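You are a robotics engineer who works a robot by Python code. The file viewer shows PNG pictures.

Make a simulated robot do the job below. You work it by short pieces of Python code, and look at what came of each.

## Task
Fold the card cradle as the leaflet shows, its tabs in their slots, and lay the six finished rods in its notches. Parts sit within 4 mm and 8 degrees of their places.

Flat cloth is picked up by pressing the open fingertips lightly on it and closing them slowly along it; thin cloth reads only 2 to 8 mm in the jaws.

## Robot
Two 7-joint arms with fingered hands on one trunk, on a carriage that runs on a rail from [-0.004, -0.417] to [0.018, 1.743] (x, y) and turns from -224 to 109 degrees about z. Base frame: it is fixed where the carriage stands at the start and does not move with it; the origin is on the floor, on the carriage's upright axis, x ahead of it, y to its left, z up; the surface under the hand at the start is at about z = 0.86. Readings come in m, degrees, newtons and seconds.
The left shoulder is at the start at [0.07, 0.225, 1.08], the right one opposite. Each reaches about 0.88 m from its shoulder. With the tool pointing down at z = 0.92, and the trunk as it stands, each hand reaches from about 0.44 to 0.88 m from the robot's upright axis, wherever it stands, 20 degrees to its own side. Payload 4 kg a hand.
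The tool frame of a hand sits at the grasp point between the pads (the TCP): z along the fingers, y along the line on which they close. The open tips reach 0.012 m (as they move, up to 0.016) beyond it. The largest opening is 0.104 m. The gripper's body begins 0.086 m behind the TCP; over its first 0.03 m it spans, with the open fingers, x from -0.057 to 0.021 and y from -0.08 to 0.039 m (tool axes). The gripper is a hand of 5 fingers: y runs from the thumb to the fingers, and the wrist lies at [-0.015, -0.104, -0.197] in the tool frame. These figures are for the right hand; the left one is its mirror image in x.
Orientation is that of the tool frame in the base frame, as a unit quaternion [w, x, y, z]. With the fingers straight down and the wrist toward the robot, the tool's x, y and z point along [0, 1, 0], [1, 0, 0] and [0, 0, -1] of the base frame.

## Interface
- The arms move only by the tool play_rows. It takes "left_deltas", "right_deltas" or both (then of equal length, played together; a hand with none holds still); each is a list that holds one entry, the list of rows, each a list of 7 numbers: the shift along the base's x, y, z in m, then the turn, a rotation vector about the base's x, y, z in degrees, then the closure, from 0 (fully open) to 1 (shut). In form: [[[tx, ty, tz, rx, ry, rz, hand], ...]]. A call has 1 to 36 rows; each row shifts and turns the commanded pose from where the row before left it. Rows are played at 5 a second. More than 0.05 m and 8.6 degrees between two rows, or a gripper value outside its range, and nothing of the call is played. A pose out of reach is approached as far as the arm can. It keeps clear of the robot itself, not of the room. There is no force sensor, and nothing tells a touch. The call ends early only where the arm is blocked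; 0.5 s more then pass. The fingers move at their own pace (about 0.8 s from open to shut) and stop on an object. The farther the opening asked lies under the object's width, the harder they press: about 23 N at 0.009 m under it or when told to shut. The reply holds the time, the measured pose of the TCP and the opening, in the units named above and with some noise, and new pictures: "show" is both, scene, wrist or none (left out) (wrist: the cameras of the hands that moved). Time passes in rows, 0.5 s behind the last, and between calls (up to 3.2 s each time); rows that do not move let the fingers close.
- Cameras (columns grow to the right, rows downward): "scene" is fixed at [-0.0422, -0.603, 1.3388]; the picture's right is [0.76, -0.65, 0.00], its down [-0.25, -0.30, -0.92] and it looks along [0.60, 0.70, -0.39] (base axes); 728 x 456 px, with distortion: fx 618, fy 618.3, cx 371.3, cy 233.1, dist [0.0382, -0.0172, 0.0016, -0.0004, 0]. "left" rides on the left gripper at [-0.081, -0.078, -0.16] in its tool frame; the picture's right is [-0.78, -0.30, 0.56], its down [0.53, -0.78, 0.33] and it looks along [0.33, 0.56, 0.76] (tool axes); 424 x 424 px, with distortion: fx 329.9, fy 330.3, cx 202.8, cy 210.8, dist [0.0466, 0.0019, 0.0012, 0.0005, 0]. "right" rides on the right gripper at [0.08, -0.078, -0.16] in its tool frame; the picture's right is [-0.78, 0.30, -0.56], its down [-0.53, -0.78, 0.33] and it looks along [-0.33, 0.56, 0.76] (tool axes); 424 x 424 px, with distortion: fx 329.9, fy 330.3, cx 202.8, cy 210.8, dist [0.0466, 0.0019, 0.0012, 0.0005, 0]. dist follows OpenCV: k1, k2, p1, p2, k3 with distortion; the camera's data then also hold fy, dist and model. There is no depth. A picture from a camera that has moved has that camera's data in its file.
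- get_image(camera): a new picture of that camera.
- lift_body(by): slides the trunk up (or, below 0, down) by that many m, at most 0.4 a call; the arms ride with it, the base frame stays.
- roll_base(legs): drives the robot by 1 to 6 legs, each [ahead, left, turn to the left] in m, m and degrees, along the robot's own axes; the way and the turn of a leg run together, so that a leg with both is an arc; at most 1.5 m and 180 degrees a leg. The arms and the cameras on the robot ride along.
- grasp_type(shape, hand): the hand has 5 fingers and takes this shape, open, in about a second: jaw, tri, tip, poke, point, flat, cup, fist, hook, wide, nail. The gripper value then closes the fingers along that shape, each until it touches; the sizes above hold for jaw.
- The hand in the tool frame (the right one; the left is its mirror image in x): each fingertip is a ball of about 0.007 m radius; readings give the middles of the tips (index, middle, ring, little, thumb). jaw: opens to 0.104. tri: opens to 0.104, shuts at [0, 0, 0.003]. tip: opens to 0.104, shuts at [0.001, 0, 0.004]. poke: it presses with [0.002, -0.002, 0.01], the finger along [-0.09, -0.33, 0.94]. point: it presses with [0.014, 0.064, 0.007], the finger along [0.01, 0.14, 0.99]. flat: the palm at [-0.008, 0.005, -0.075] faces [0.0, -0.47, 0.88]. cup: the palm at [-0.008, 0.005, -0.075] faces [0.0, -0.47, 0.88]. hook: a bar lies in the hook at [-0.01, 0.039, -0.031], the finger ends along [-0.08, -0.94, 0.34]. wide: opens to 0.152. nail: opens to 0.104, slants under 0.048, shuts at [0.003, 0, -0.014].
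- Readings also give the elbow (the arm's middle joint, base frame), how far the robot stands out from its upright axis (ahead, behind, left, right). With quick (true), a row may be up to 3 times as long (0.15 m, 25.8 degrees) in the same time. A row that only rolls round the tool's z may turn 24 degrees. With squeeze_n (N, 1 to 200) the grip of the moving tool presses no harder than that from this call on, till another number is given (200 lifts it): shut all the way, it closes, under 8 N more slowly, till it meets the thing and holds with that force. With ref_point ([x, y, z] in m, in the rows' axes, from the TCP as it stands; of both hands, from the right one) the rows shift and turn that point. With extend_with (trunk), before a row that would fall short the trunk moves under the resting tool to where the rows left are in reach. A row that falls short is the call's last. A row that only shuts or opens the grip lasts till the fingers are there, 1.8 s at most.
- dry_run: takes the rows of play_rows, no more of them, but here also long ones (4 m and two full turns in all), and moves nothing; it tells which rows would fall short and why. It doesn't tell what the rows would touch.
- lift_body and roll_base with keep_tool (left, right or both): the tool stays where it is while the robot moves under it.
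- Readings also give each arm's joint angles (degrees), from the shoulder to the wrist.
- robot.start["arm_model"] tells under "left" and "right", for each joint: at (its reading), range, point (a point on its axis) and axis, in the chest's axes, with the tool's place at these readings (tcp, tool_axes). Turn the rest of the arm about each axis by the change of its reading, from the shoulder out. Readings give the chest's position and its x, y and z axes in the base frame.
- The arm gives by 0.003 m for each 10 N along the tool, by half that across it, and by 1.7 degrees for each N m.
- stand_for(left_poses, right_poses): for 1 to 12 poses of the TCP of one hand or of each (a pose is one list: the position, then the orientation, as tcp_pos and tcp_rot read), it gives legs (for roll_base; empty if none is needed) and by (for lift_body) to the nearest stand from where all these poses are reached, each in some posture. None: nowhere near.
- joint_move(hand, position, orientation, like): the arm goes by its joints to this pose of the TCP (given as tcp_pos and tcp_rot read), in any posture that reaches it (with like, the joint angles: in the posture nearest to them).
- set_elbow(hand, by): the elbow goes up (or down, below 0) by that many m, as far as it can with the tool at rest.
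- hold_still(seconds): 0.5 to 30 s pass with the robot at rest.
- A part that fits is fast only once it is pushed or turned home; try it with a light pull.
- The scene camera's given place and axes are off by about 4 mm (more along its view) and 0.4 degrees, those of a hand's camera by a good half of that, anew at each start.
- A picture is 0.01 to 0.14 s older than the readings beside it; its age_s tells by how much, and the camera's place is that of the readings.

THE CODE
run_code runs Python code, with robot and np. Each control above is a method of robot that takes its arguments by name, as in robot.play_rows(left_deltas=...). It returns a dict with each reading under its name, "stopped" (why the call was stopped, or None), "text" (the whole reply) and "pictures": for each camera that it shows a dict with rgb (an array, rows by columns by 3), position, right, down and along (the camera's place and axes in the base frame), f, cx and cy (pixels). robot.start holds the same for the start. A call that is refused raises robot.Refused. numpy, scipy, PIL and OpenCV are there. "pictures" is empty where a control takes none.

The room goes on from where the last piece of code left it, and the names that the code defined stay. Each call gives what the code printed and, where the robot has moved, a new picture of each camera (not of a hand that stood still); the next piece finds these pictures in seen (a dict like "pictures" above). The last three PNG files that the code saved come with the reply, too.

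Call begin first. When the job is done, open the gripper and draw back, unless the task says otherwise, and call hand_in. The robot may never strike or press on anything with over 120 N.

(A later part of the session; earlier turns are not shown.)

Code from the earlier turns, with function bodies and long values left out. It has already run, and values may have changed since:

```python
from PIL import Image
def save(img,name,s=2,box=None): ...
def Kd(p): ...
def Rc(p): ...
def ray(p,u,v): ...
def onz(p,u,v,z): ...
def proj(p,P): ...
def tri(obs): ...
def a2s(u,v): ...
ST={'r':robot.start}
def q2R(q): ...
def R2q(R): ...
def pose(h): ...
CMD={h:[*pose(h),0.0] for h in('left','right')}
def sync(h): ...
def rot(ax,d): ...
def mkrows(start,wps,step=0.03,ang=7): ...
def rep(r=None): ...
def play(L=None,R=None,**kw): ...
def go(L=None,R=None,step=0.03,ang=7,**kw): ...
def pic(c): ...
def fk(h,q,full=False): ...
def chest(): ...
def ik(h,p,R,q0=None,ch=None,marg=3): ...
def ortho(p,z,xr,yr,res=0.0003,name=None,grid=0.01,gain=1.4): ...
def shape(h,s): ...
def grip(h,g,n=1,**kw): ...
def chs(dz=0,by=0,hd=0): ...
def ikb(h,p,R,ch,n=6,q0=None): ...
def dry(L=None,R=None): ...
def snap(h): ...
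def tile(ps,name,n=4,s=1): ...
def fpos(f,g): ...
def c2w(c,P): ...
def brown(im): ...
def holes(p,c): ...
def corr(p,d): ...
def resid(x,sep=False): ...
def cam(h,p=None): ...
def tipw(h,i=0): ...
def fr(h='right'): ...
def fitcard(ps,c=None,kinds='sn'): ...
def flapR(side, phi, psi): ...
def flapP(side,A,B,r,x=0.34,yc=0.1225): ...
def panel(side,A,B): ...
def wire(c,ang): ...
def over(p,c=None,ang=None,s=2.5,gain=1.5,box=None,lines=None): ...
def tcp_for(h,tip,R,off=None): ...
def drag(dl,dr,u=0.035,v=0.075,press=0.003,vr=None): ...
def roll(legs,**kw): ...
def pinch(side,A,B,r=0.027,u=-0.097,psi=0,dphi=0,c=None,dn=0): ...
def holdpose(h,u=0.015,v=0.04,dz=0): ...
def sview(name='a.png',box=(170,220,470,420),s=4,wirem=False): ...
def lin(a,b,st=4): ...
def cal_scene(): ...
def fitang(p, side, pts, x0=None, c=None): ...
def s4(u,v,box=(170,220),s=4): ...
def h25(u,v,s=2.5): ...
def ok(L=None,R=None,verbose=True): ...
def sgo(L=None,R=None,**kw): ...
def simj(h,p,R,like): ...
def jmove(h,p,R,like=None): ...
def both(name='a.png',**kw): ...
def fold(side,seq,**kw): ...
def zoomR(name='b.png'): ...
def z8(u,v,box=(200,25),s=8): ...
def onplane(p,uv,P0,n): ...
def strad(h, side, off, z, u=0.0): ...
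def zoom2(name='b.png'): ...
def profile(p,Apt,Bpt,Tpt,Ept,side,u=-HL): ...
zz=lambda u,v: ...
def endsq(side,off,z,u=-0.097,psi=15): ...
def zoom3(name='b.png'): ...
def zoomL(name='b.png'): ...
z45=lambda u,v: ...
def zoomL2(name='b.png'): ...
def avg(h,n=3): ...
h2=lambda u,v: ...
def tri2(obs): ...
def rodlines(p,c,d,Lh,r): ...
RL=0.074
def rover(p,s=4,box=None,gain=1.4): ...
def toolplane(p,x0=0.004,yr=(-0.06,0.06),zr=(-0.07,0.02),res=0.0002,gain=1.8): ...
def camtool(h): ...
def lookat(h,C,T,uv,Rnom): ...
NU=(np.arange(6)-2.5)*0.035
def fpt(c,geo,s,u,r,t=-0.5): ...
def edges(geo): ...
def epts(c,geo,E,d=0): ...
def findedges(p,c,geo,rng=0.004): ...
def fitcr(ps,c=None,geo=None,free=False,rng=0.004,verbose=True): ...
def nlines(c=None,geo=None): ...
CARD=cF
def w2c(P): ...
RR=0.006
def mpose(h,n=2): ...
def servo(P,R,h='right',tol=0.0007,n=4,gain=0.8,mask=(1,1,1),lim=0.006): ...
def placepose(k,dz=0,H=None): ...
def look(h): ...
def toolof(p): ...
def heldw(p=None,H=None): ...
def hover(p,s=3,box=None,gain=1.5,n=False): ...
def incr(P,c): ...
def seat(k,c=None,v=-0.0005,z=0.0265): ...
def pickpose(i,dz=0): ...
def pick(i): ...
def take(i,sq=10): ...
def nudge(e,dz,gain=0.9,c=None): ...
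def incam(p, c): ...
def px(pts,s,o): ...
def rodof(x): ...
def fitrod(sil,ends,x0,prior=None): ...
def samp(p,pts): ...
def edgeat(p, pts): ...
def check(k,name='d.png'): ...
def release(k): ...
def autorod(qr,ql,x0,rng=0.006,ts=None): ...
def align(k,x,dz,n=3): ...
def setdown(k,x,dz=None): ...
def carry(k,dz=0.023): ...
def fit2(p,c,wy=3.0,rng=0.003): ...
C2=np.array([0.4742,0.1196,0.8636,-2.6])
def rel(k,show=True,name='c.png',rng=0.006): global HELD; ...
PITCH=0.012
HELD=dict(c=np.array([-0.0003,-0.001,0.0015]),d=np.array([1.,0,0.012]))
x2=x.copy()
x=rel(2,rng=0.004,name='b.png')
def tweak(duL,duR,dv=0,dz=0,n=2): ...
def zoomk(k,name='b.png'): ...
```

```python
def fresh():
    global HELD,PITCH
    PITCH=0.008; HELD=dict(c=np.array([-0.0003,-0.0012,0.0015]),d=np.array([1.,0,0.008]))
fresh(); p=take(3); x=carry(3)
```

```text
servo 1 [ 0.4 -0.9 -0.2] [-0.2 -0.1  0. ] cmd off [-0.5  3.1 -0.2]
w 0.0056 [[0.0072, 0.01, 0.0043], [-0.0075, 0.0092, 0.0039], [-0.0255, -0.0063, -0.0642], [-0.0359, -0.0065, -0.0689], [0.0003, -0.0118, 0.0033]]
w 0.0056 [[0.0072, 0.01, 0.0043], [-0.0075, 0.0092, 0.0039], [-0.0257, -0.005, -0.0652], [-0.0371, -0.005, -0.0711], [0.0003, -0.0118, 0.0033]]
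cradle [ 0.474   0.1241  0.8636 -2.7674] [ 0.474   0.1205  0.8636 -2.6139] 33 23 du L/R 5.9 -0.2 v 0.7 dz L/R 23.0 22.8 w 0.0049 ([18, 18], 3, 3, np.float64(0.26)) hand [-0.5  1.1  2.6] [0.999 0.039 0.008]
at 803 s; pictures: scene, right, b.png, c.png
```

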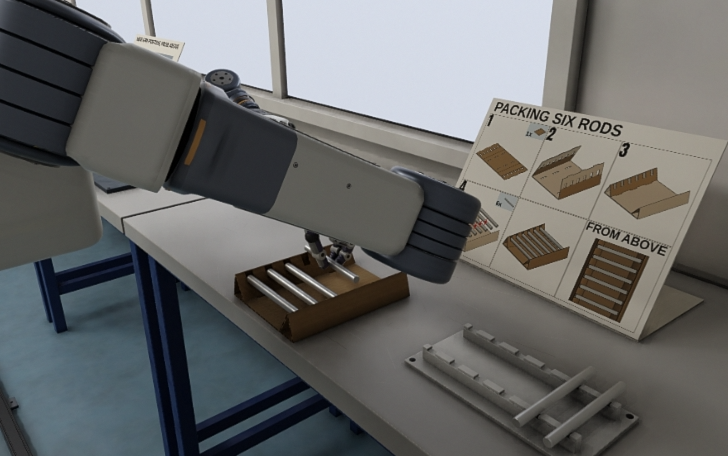

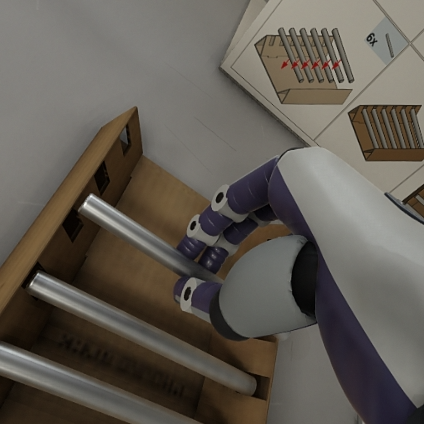

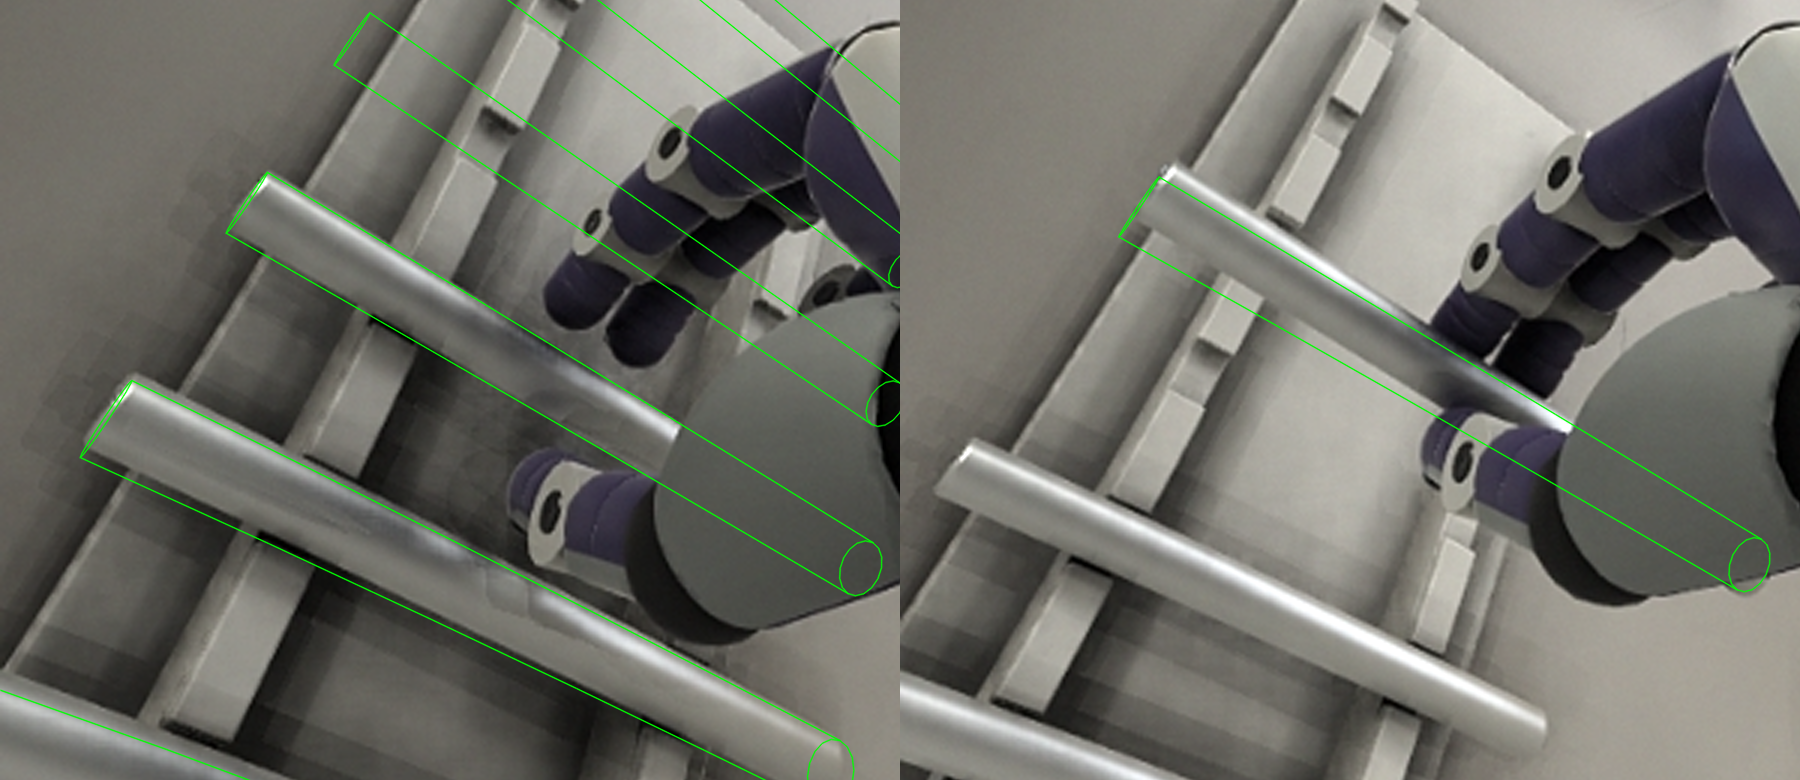

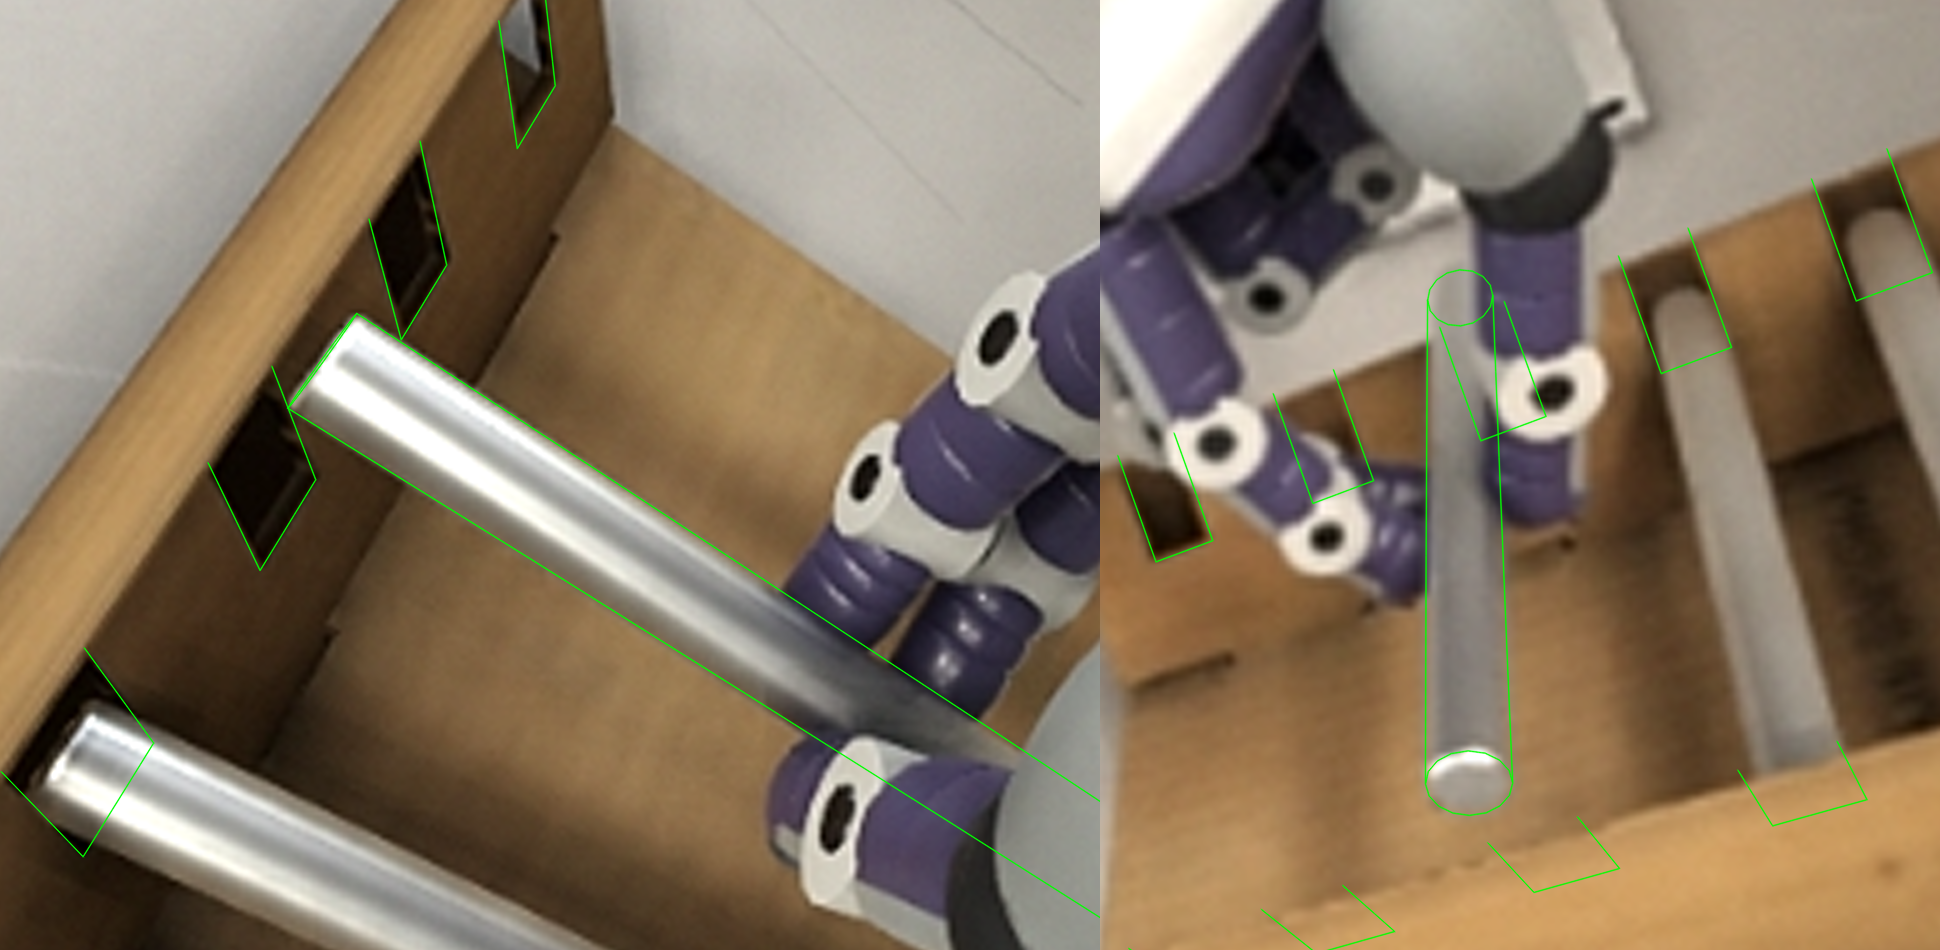

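```python
align(3,x,0.016,n=2); x=rel(3,show=False,rng=0.004)
align(3,x,0.012,n=1); x=rel(3,rng=0.004,name='b.png')
```

```text
cradle [ 0.4739  0.1217  0.8636 -2.9249] [ 0.4739  0.1205  0.8636 -2.6127] 32 19 du L/R -3.8 3.5 v 0.1 dz L/R 16.5 16.6 w 0.0043 ([23, 24], 3, 0, np.float64(0.18)) hand [-0.5  1.1  2.5] [ 1.    -0.01   0.008]
cradle [ 0.4739  0.1229  0.8636 -2.6885] [ 0.4739  0.1203  0.8636 -2.6124] 32 19 du L/R 0.6 -0.8 v 0.2 dz L/R 12.1 11.8 w 0.0043 ([24, 25], 3, 0, np.float64(0.27)) hand [-0.5  0.6  1.4] [1.    0.    0.008]
at 805 s; pictures: scene, right, b.png
```

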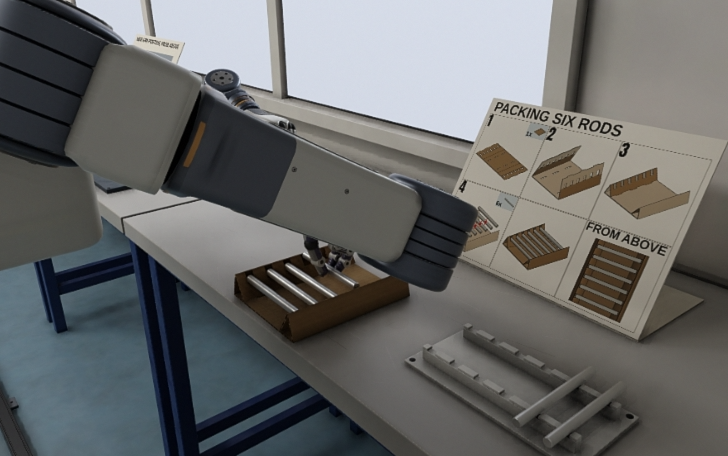

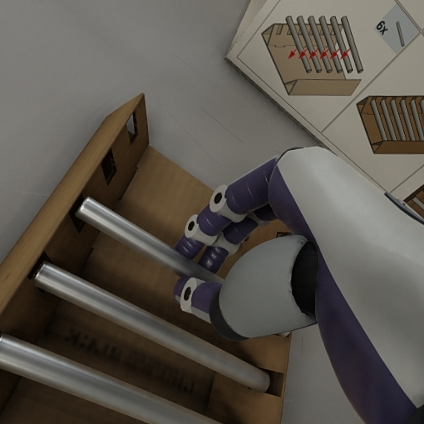

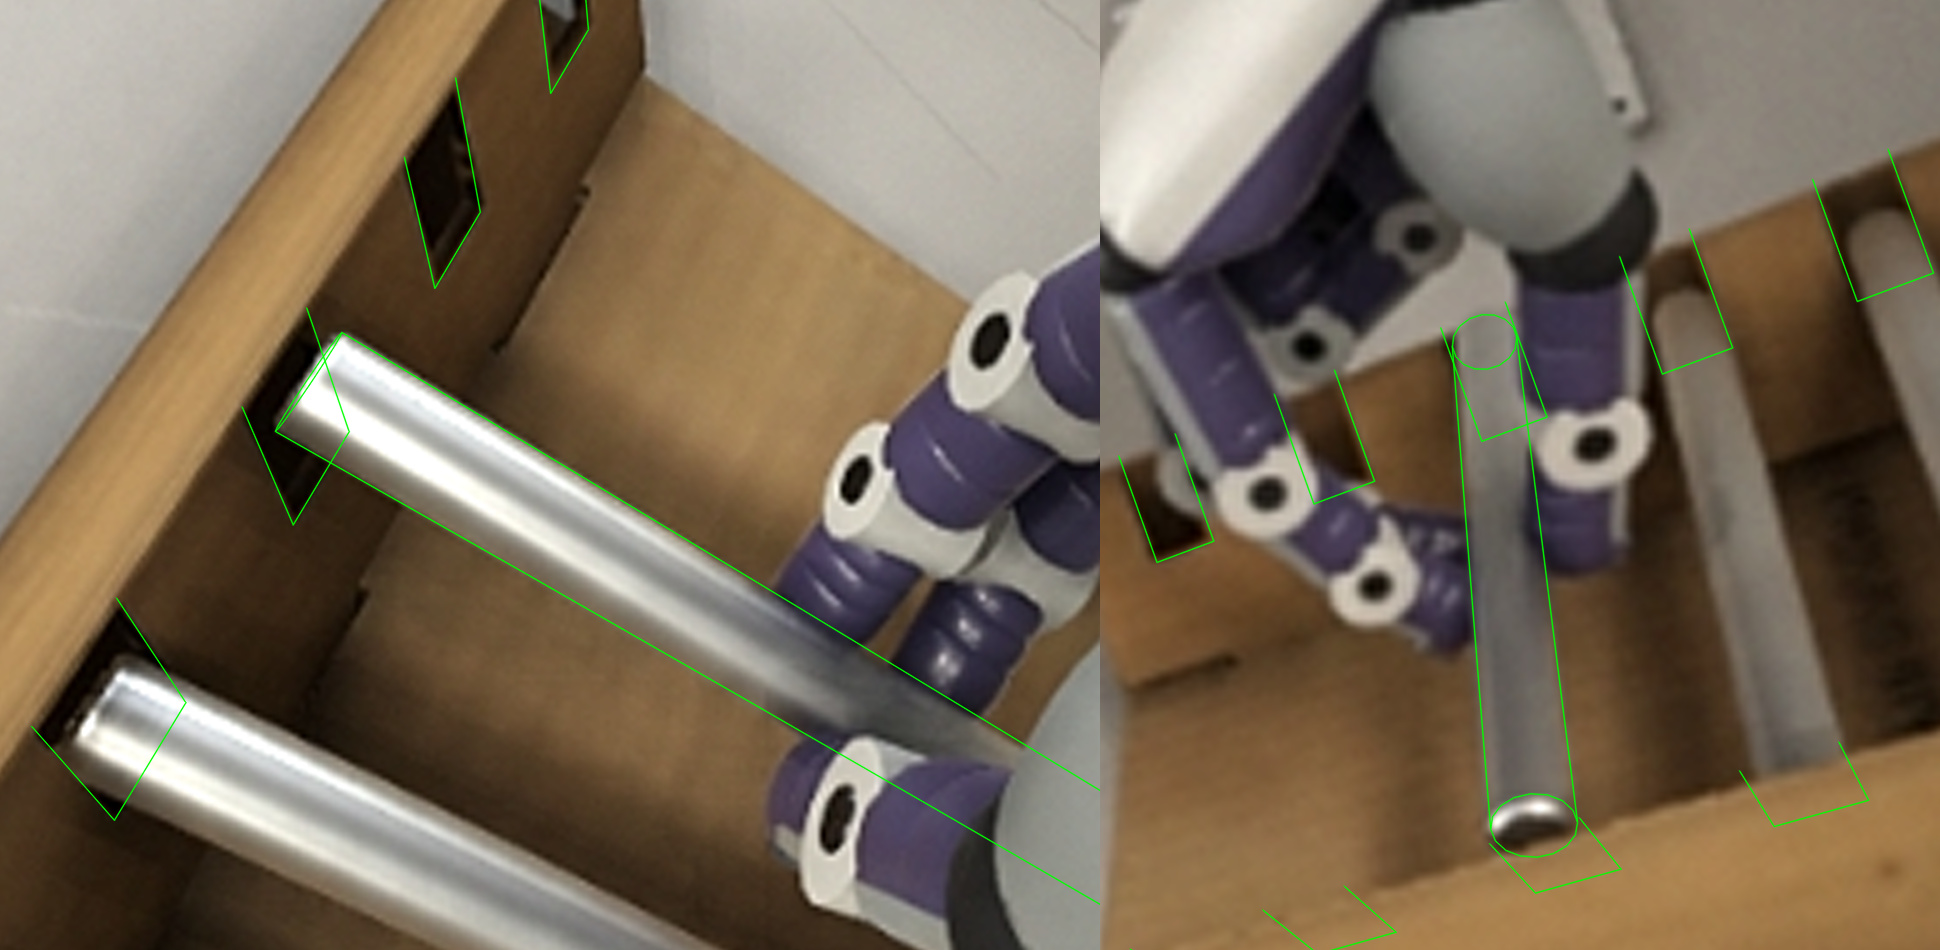

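```python
tweak(-0.0002,0.0013,0,0,n=1); tweak(0,0,0,-0.0075,n=3); zoomk(3)
```

```text
[ 0.4738  0.1218  0.8636 -2.9316] [ 0.4738  0.1204  0.8636 -2.6118] 0.0051
at 807 s; pictures: scene, right, b.png
```

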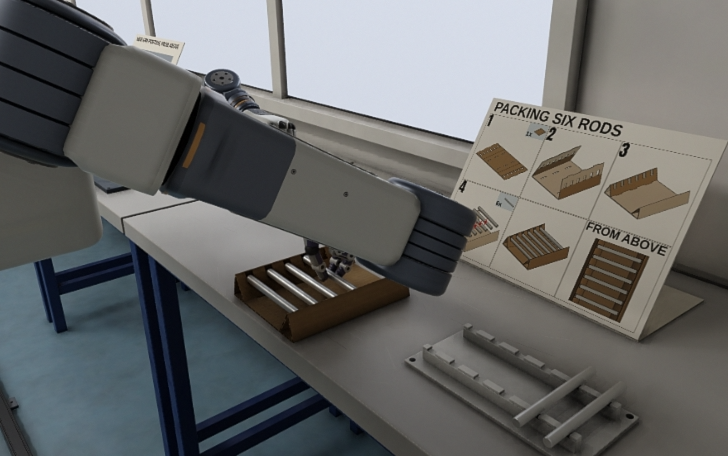

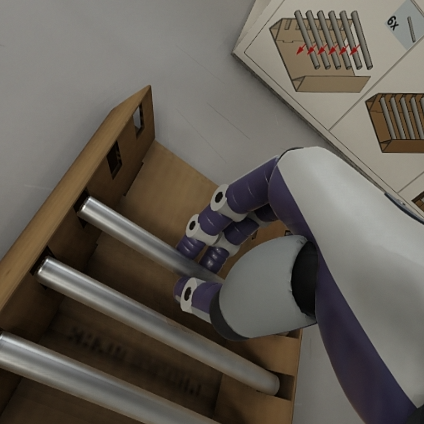

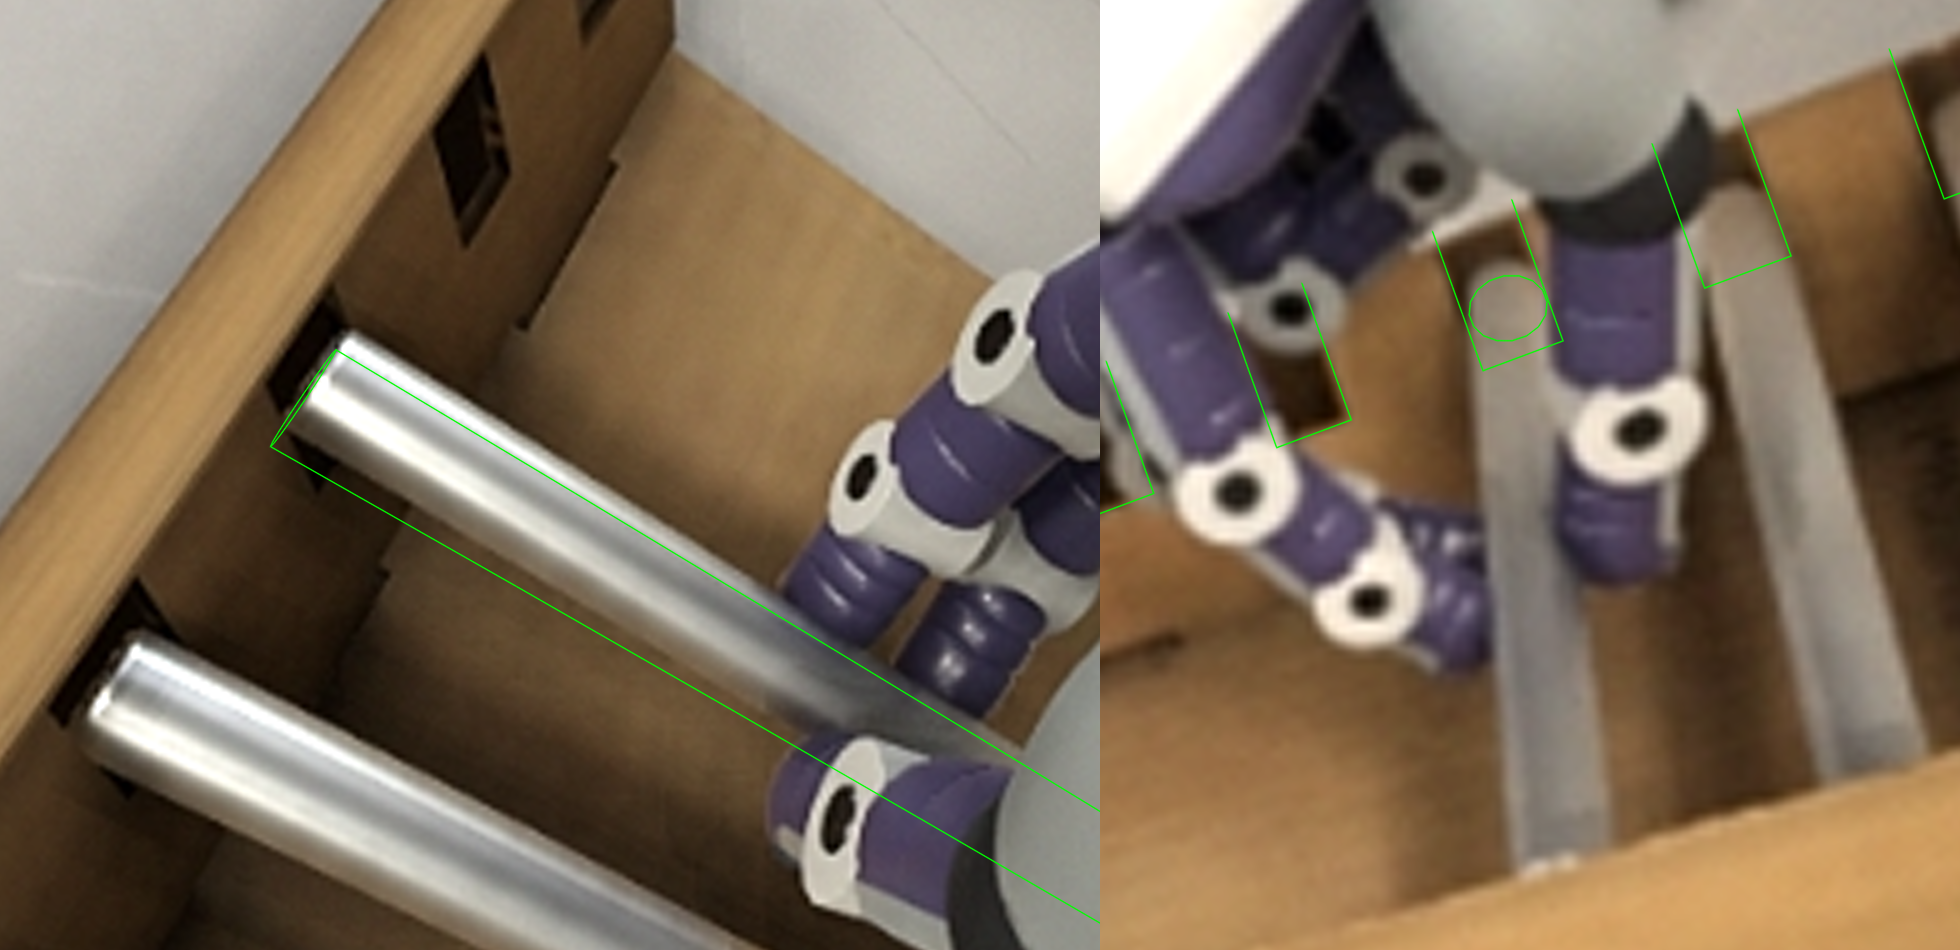

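```python
tweak(0,0,0.0007,-0.0042,n=3); zoomk(3); release(3); p=pick(4)
```

```text
[ 0.4723  0.1236  0.8636 -2.6835] [ 0.4741  0.1201  0.8636 -2.6135] 0.0052
cradle [ 0.473   0.1223  0.8636 -2.8384] [(10, 20)] med 0.15 
cradle [ 0.4757  0.1213  0.8636 -3.7898] [(30, 0)] med 0.2 
servo 2 [ 0.7  0.2 -0.4] [0.2 0.3 0. ] cmd off [-0.9  3.  -0.1]
[0.2176, -0.4262, 1.2]
at 819 s; pictures: scene, right, b.png, d.png, a.png
```

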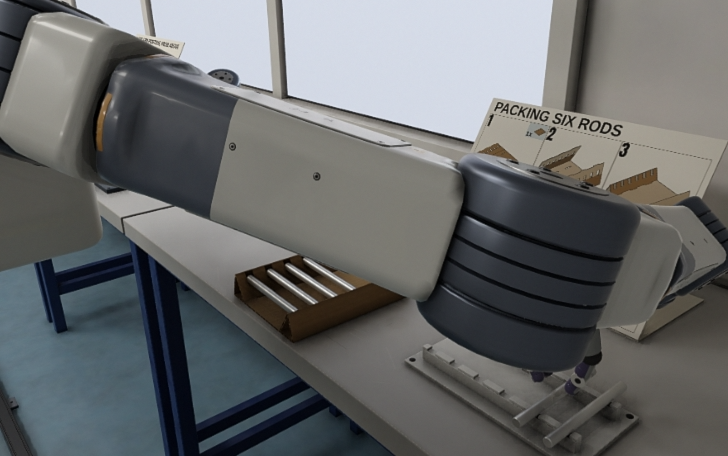

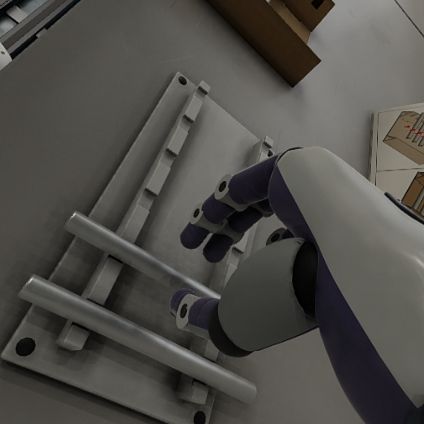

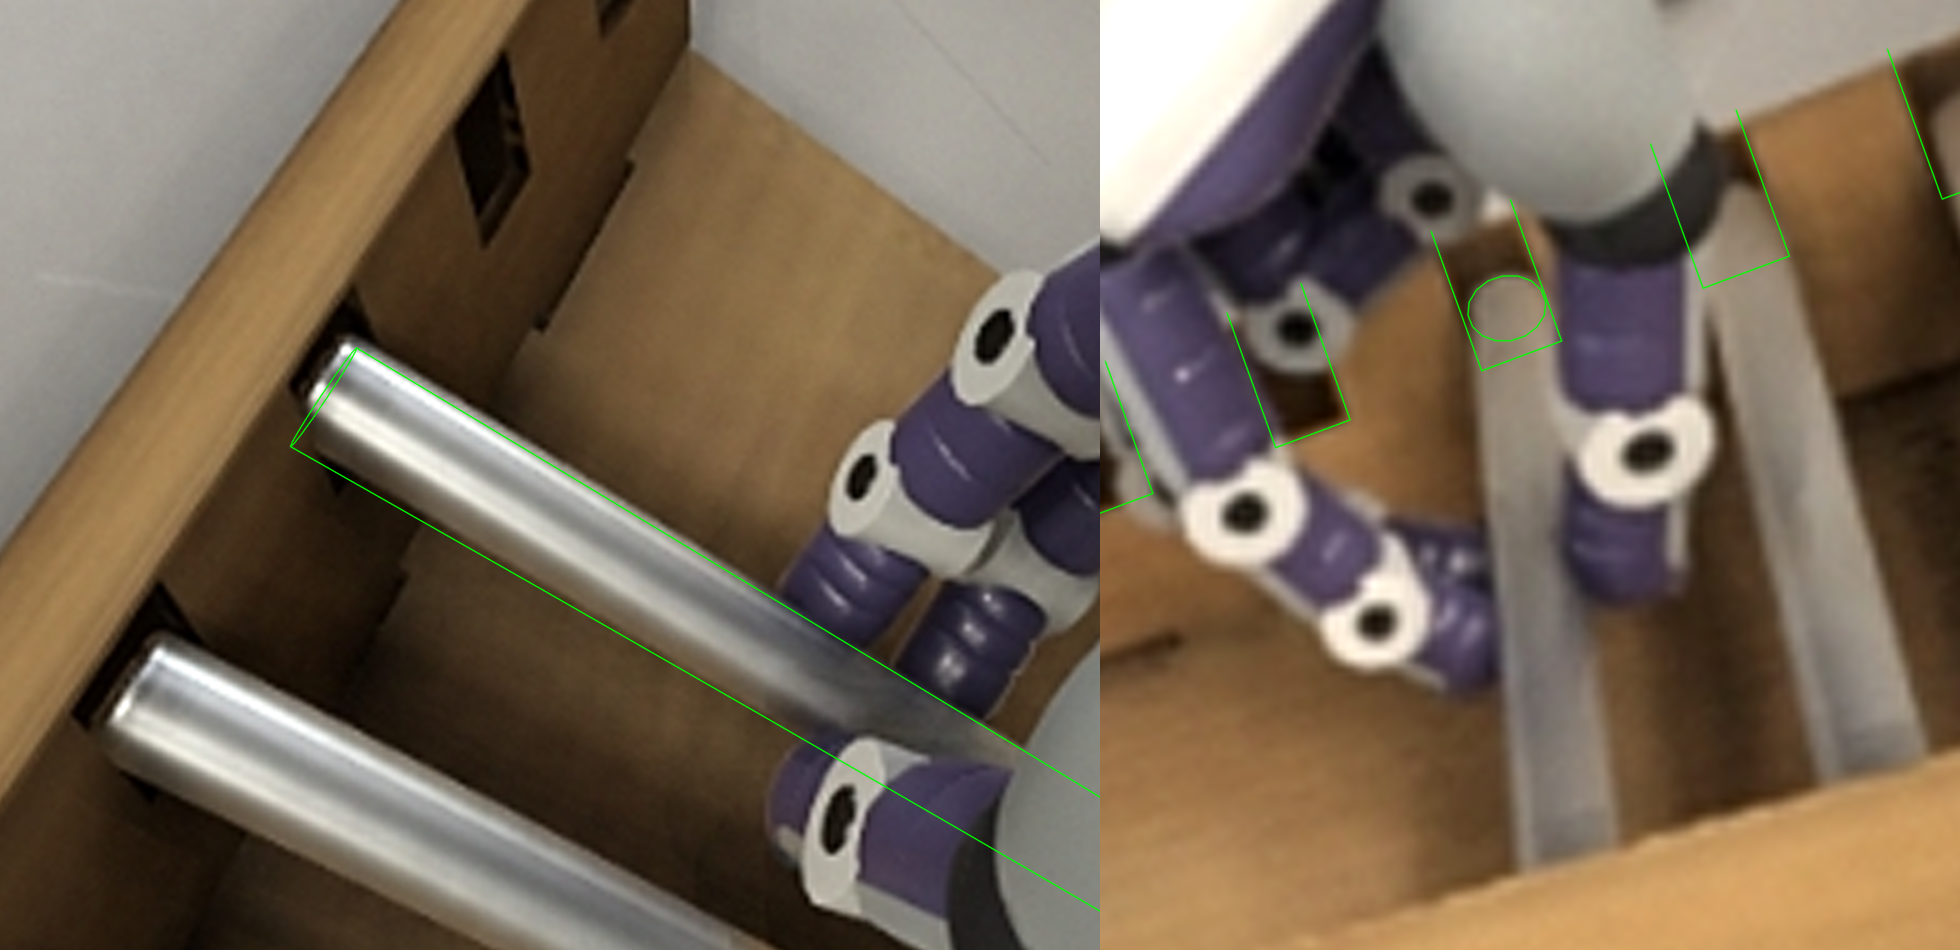

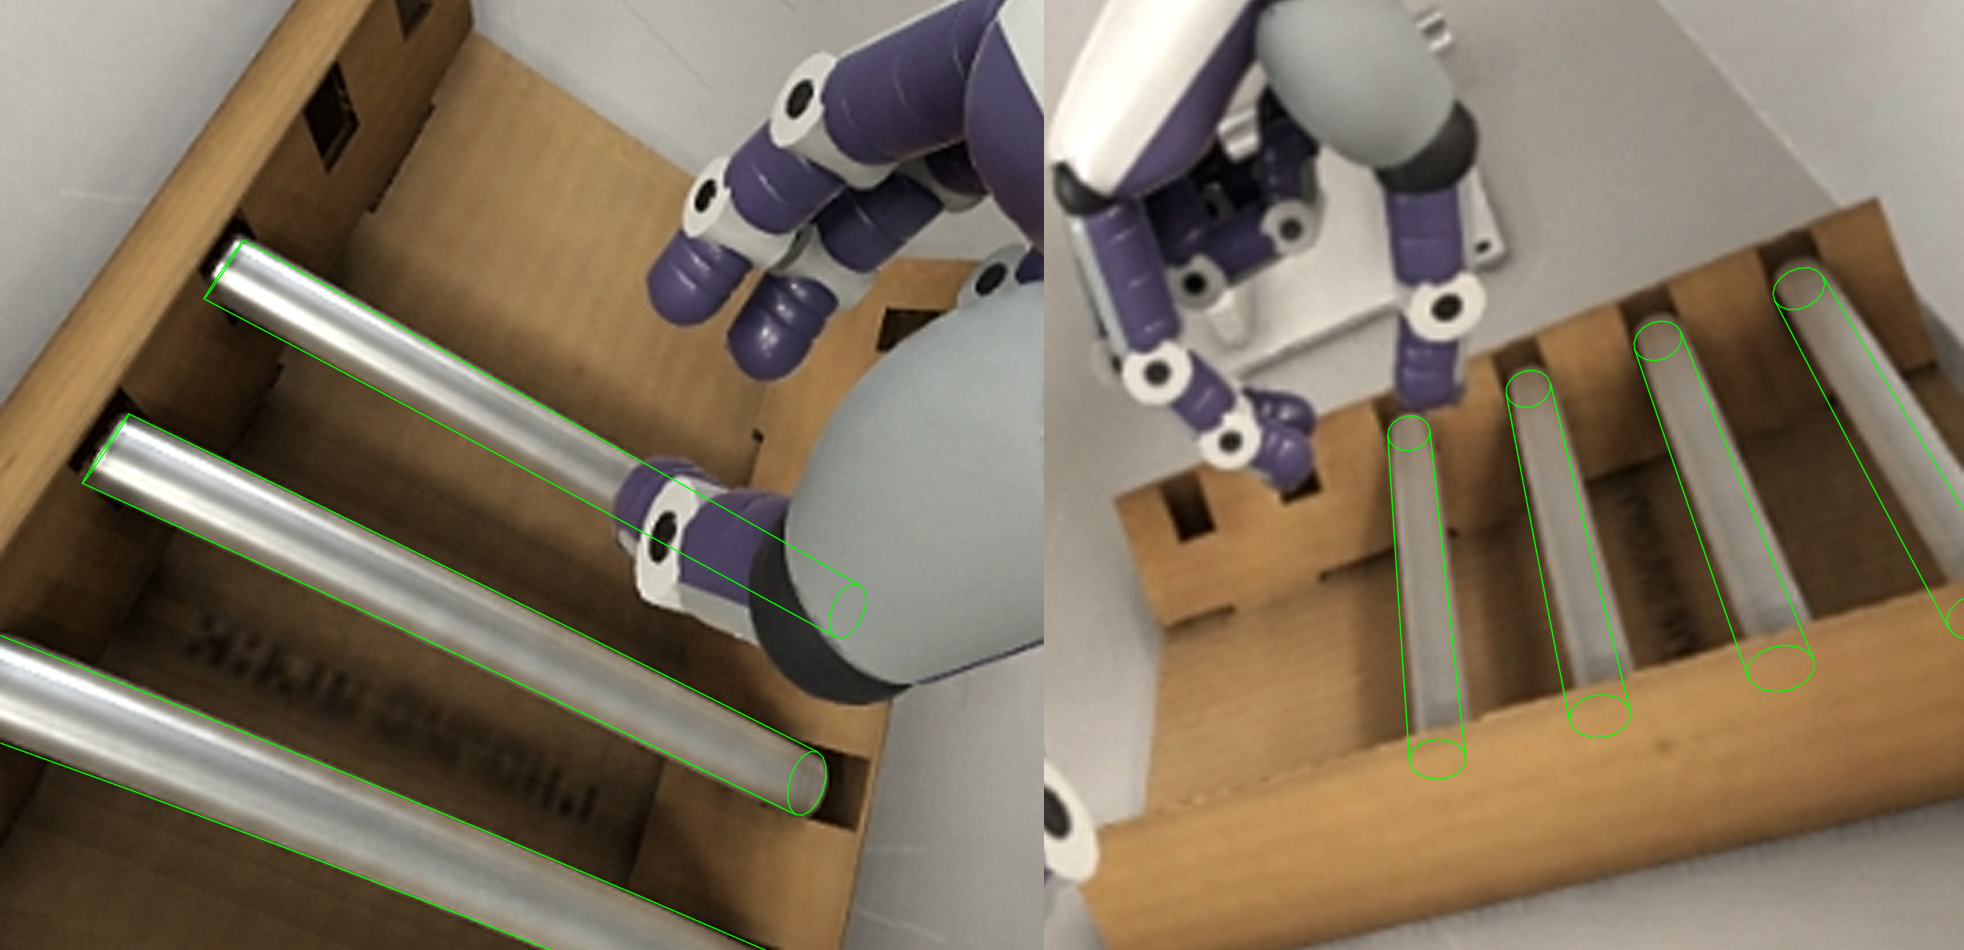

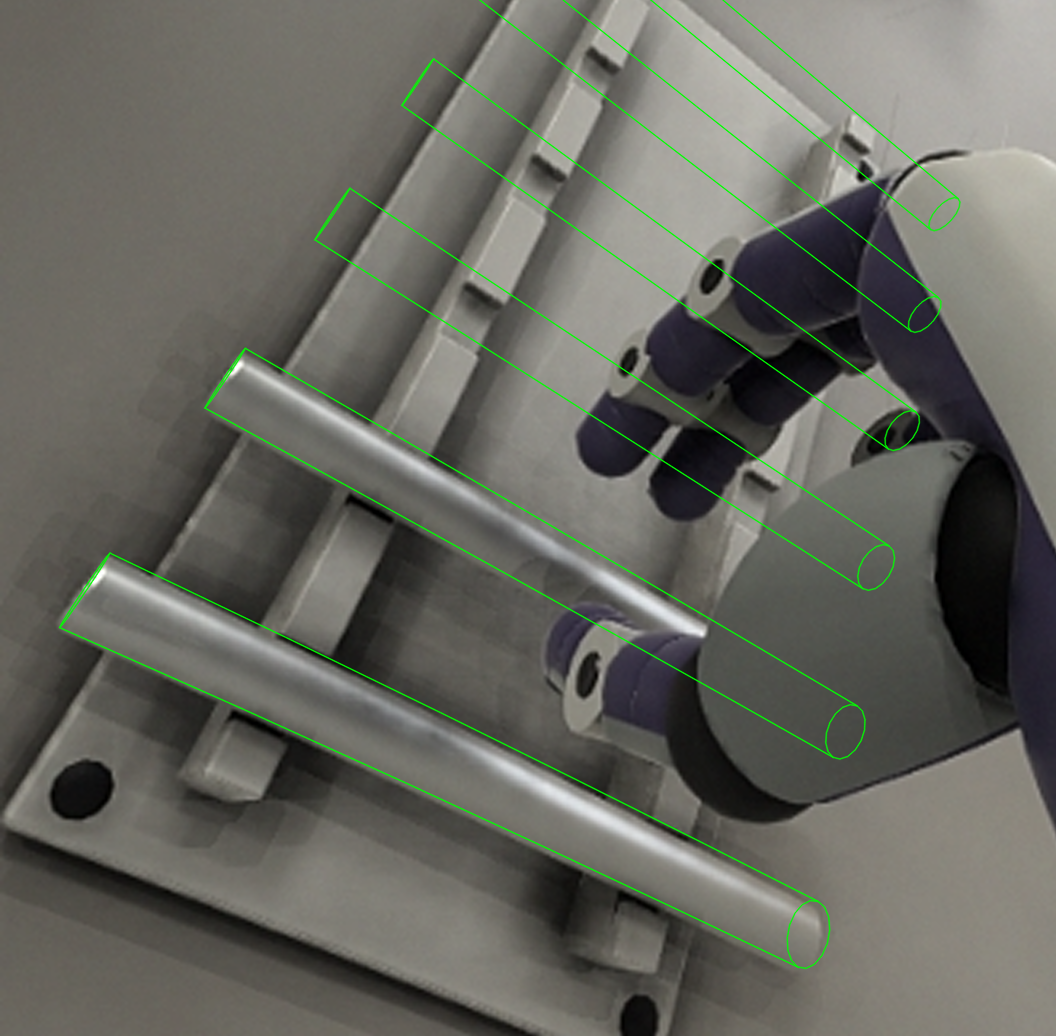

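```python
sgo(L=[(CMD['left'][0]+np.array([0.06,-0.003,0]),None),(None,None,None,2)])
pl=look('left'); C2,n=fit2(pl,np.array([0.4742,0.1201,0.8636,-2.6]),rng=0.004); print(C2,n)
Image.fromarray(over(incam(pl,C2),s=5,gain=1.6,box=(224,70,424,280),lines=nlines()[:6]+sum([rodlines(incam(pl,C2),*seat(j),RL,RR) for j in range(4)],[]))).save('a.png')
fresh(); p=take(4); x=carry(4)
```

```text
[ 0.4748  0.1224  0.8636 -2.6099] 31
servo 0 [-0.9  0.4  1. ] [0.1 0.3 0. ] cmd off [-0.9  3.  -0.1]
w 0.0077 [[0.0072, 0.009, 0.0041], [-0.0078, 0.0089, 0.004], [-0.0246, -0.0065, -0.0632], [-0.0364, -0.0071, -0.0697], [-0.0007, -0.0119, 0.0029]]
w 0.0067 [[0.0094, 0.0092, 0.0044], [-0.0077, 0.0092, 0.0031], [-0.0241, -0.0048, -0.0653], [-0.0369, -0.0064, -0.0709], [-0.0007, -0.0119, 0.0029]]
cradle [ 0.4736  0.1236  0.8636 -2.7369] [ 0.4743  0.1208  0.8636 -2.6104] 22 9 du L/R 1.8 2.0 v -1.7 dz L/R 22.5 22.3 w 0.0068 ([18, 20], 3, 5, np.float64(0.31)) hand [-1.5  0.7  4.1] [ 1.    -0.002  0.008]
at 833 s; pictures: scene, right, left, a.png, b.png, c.png
```

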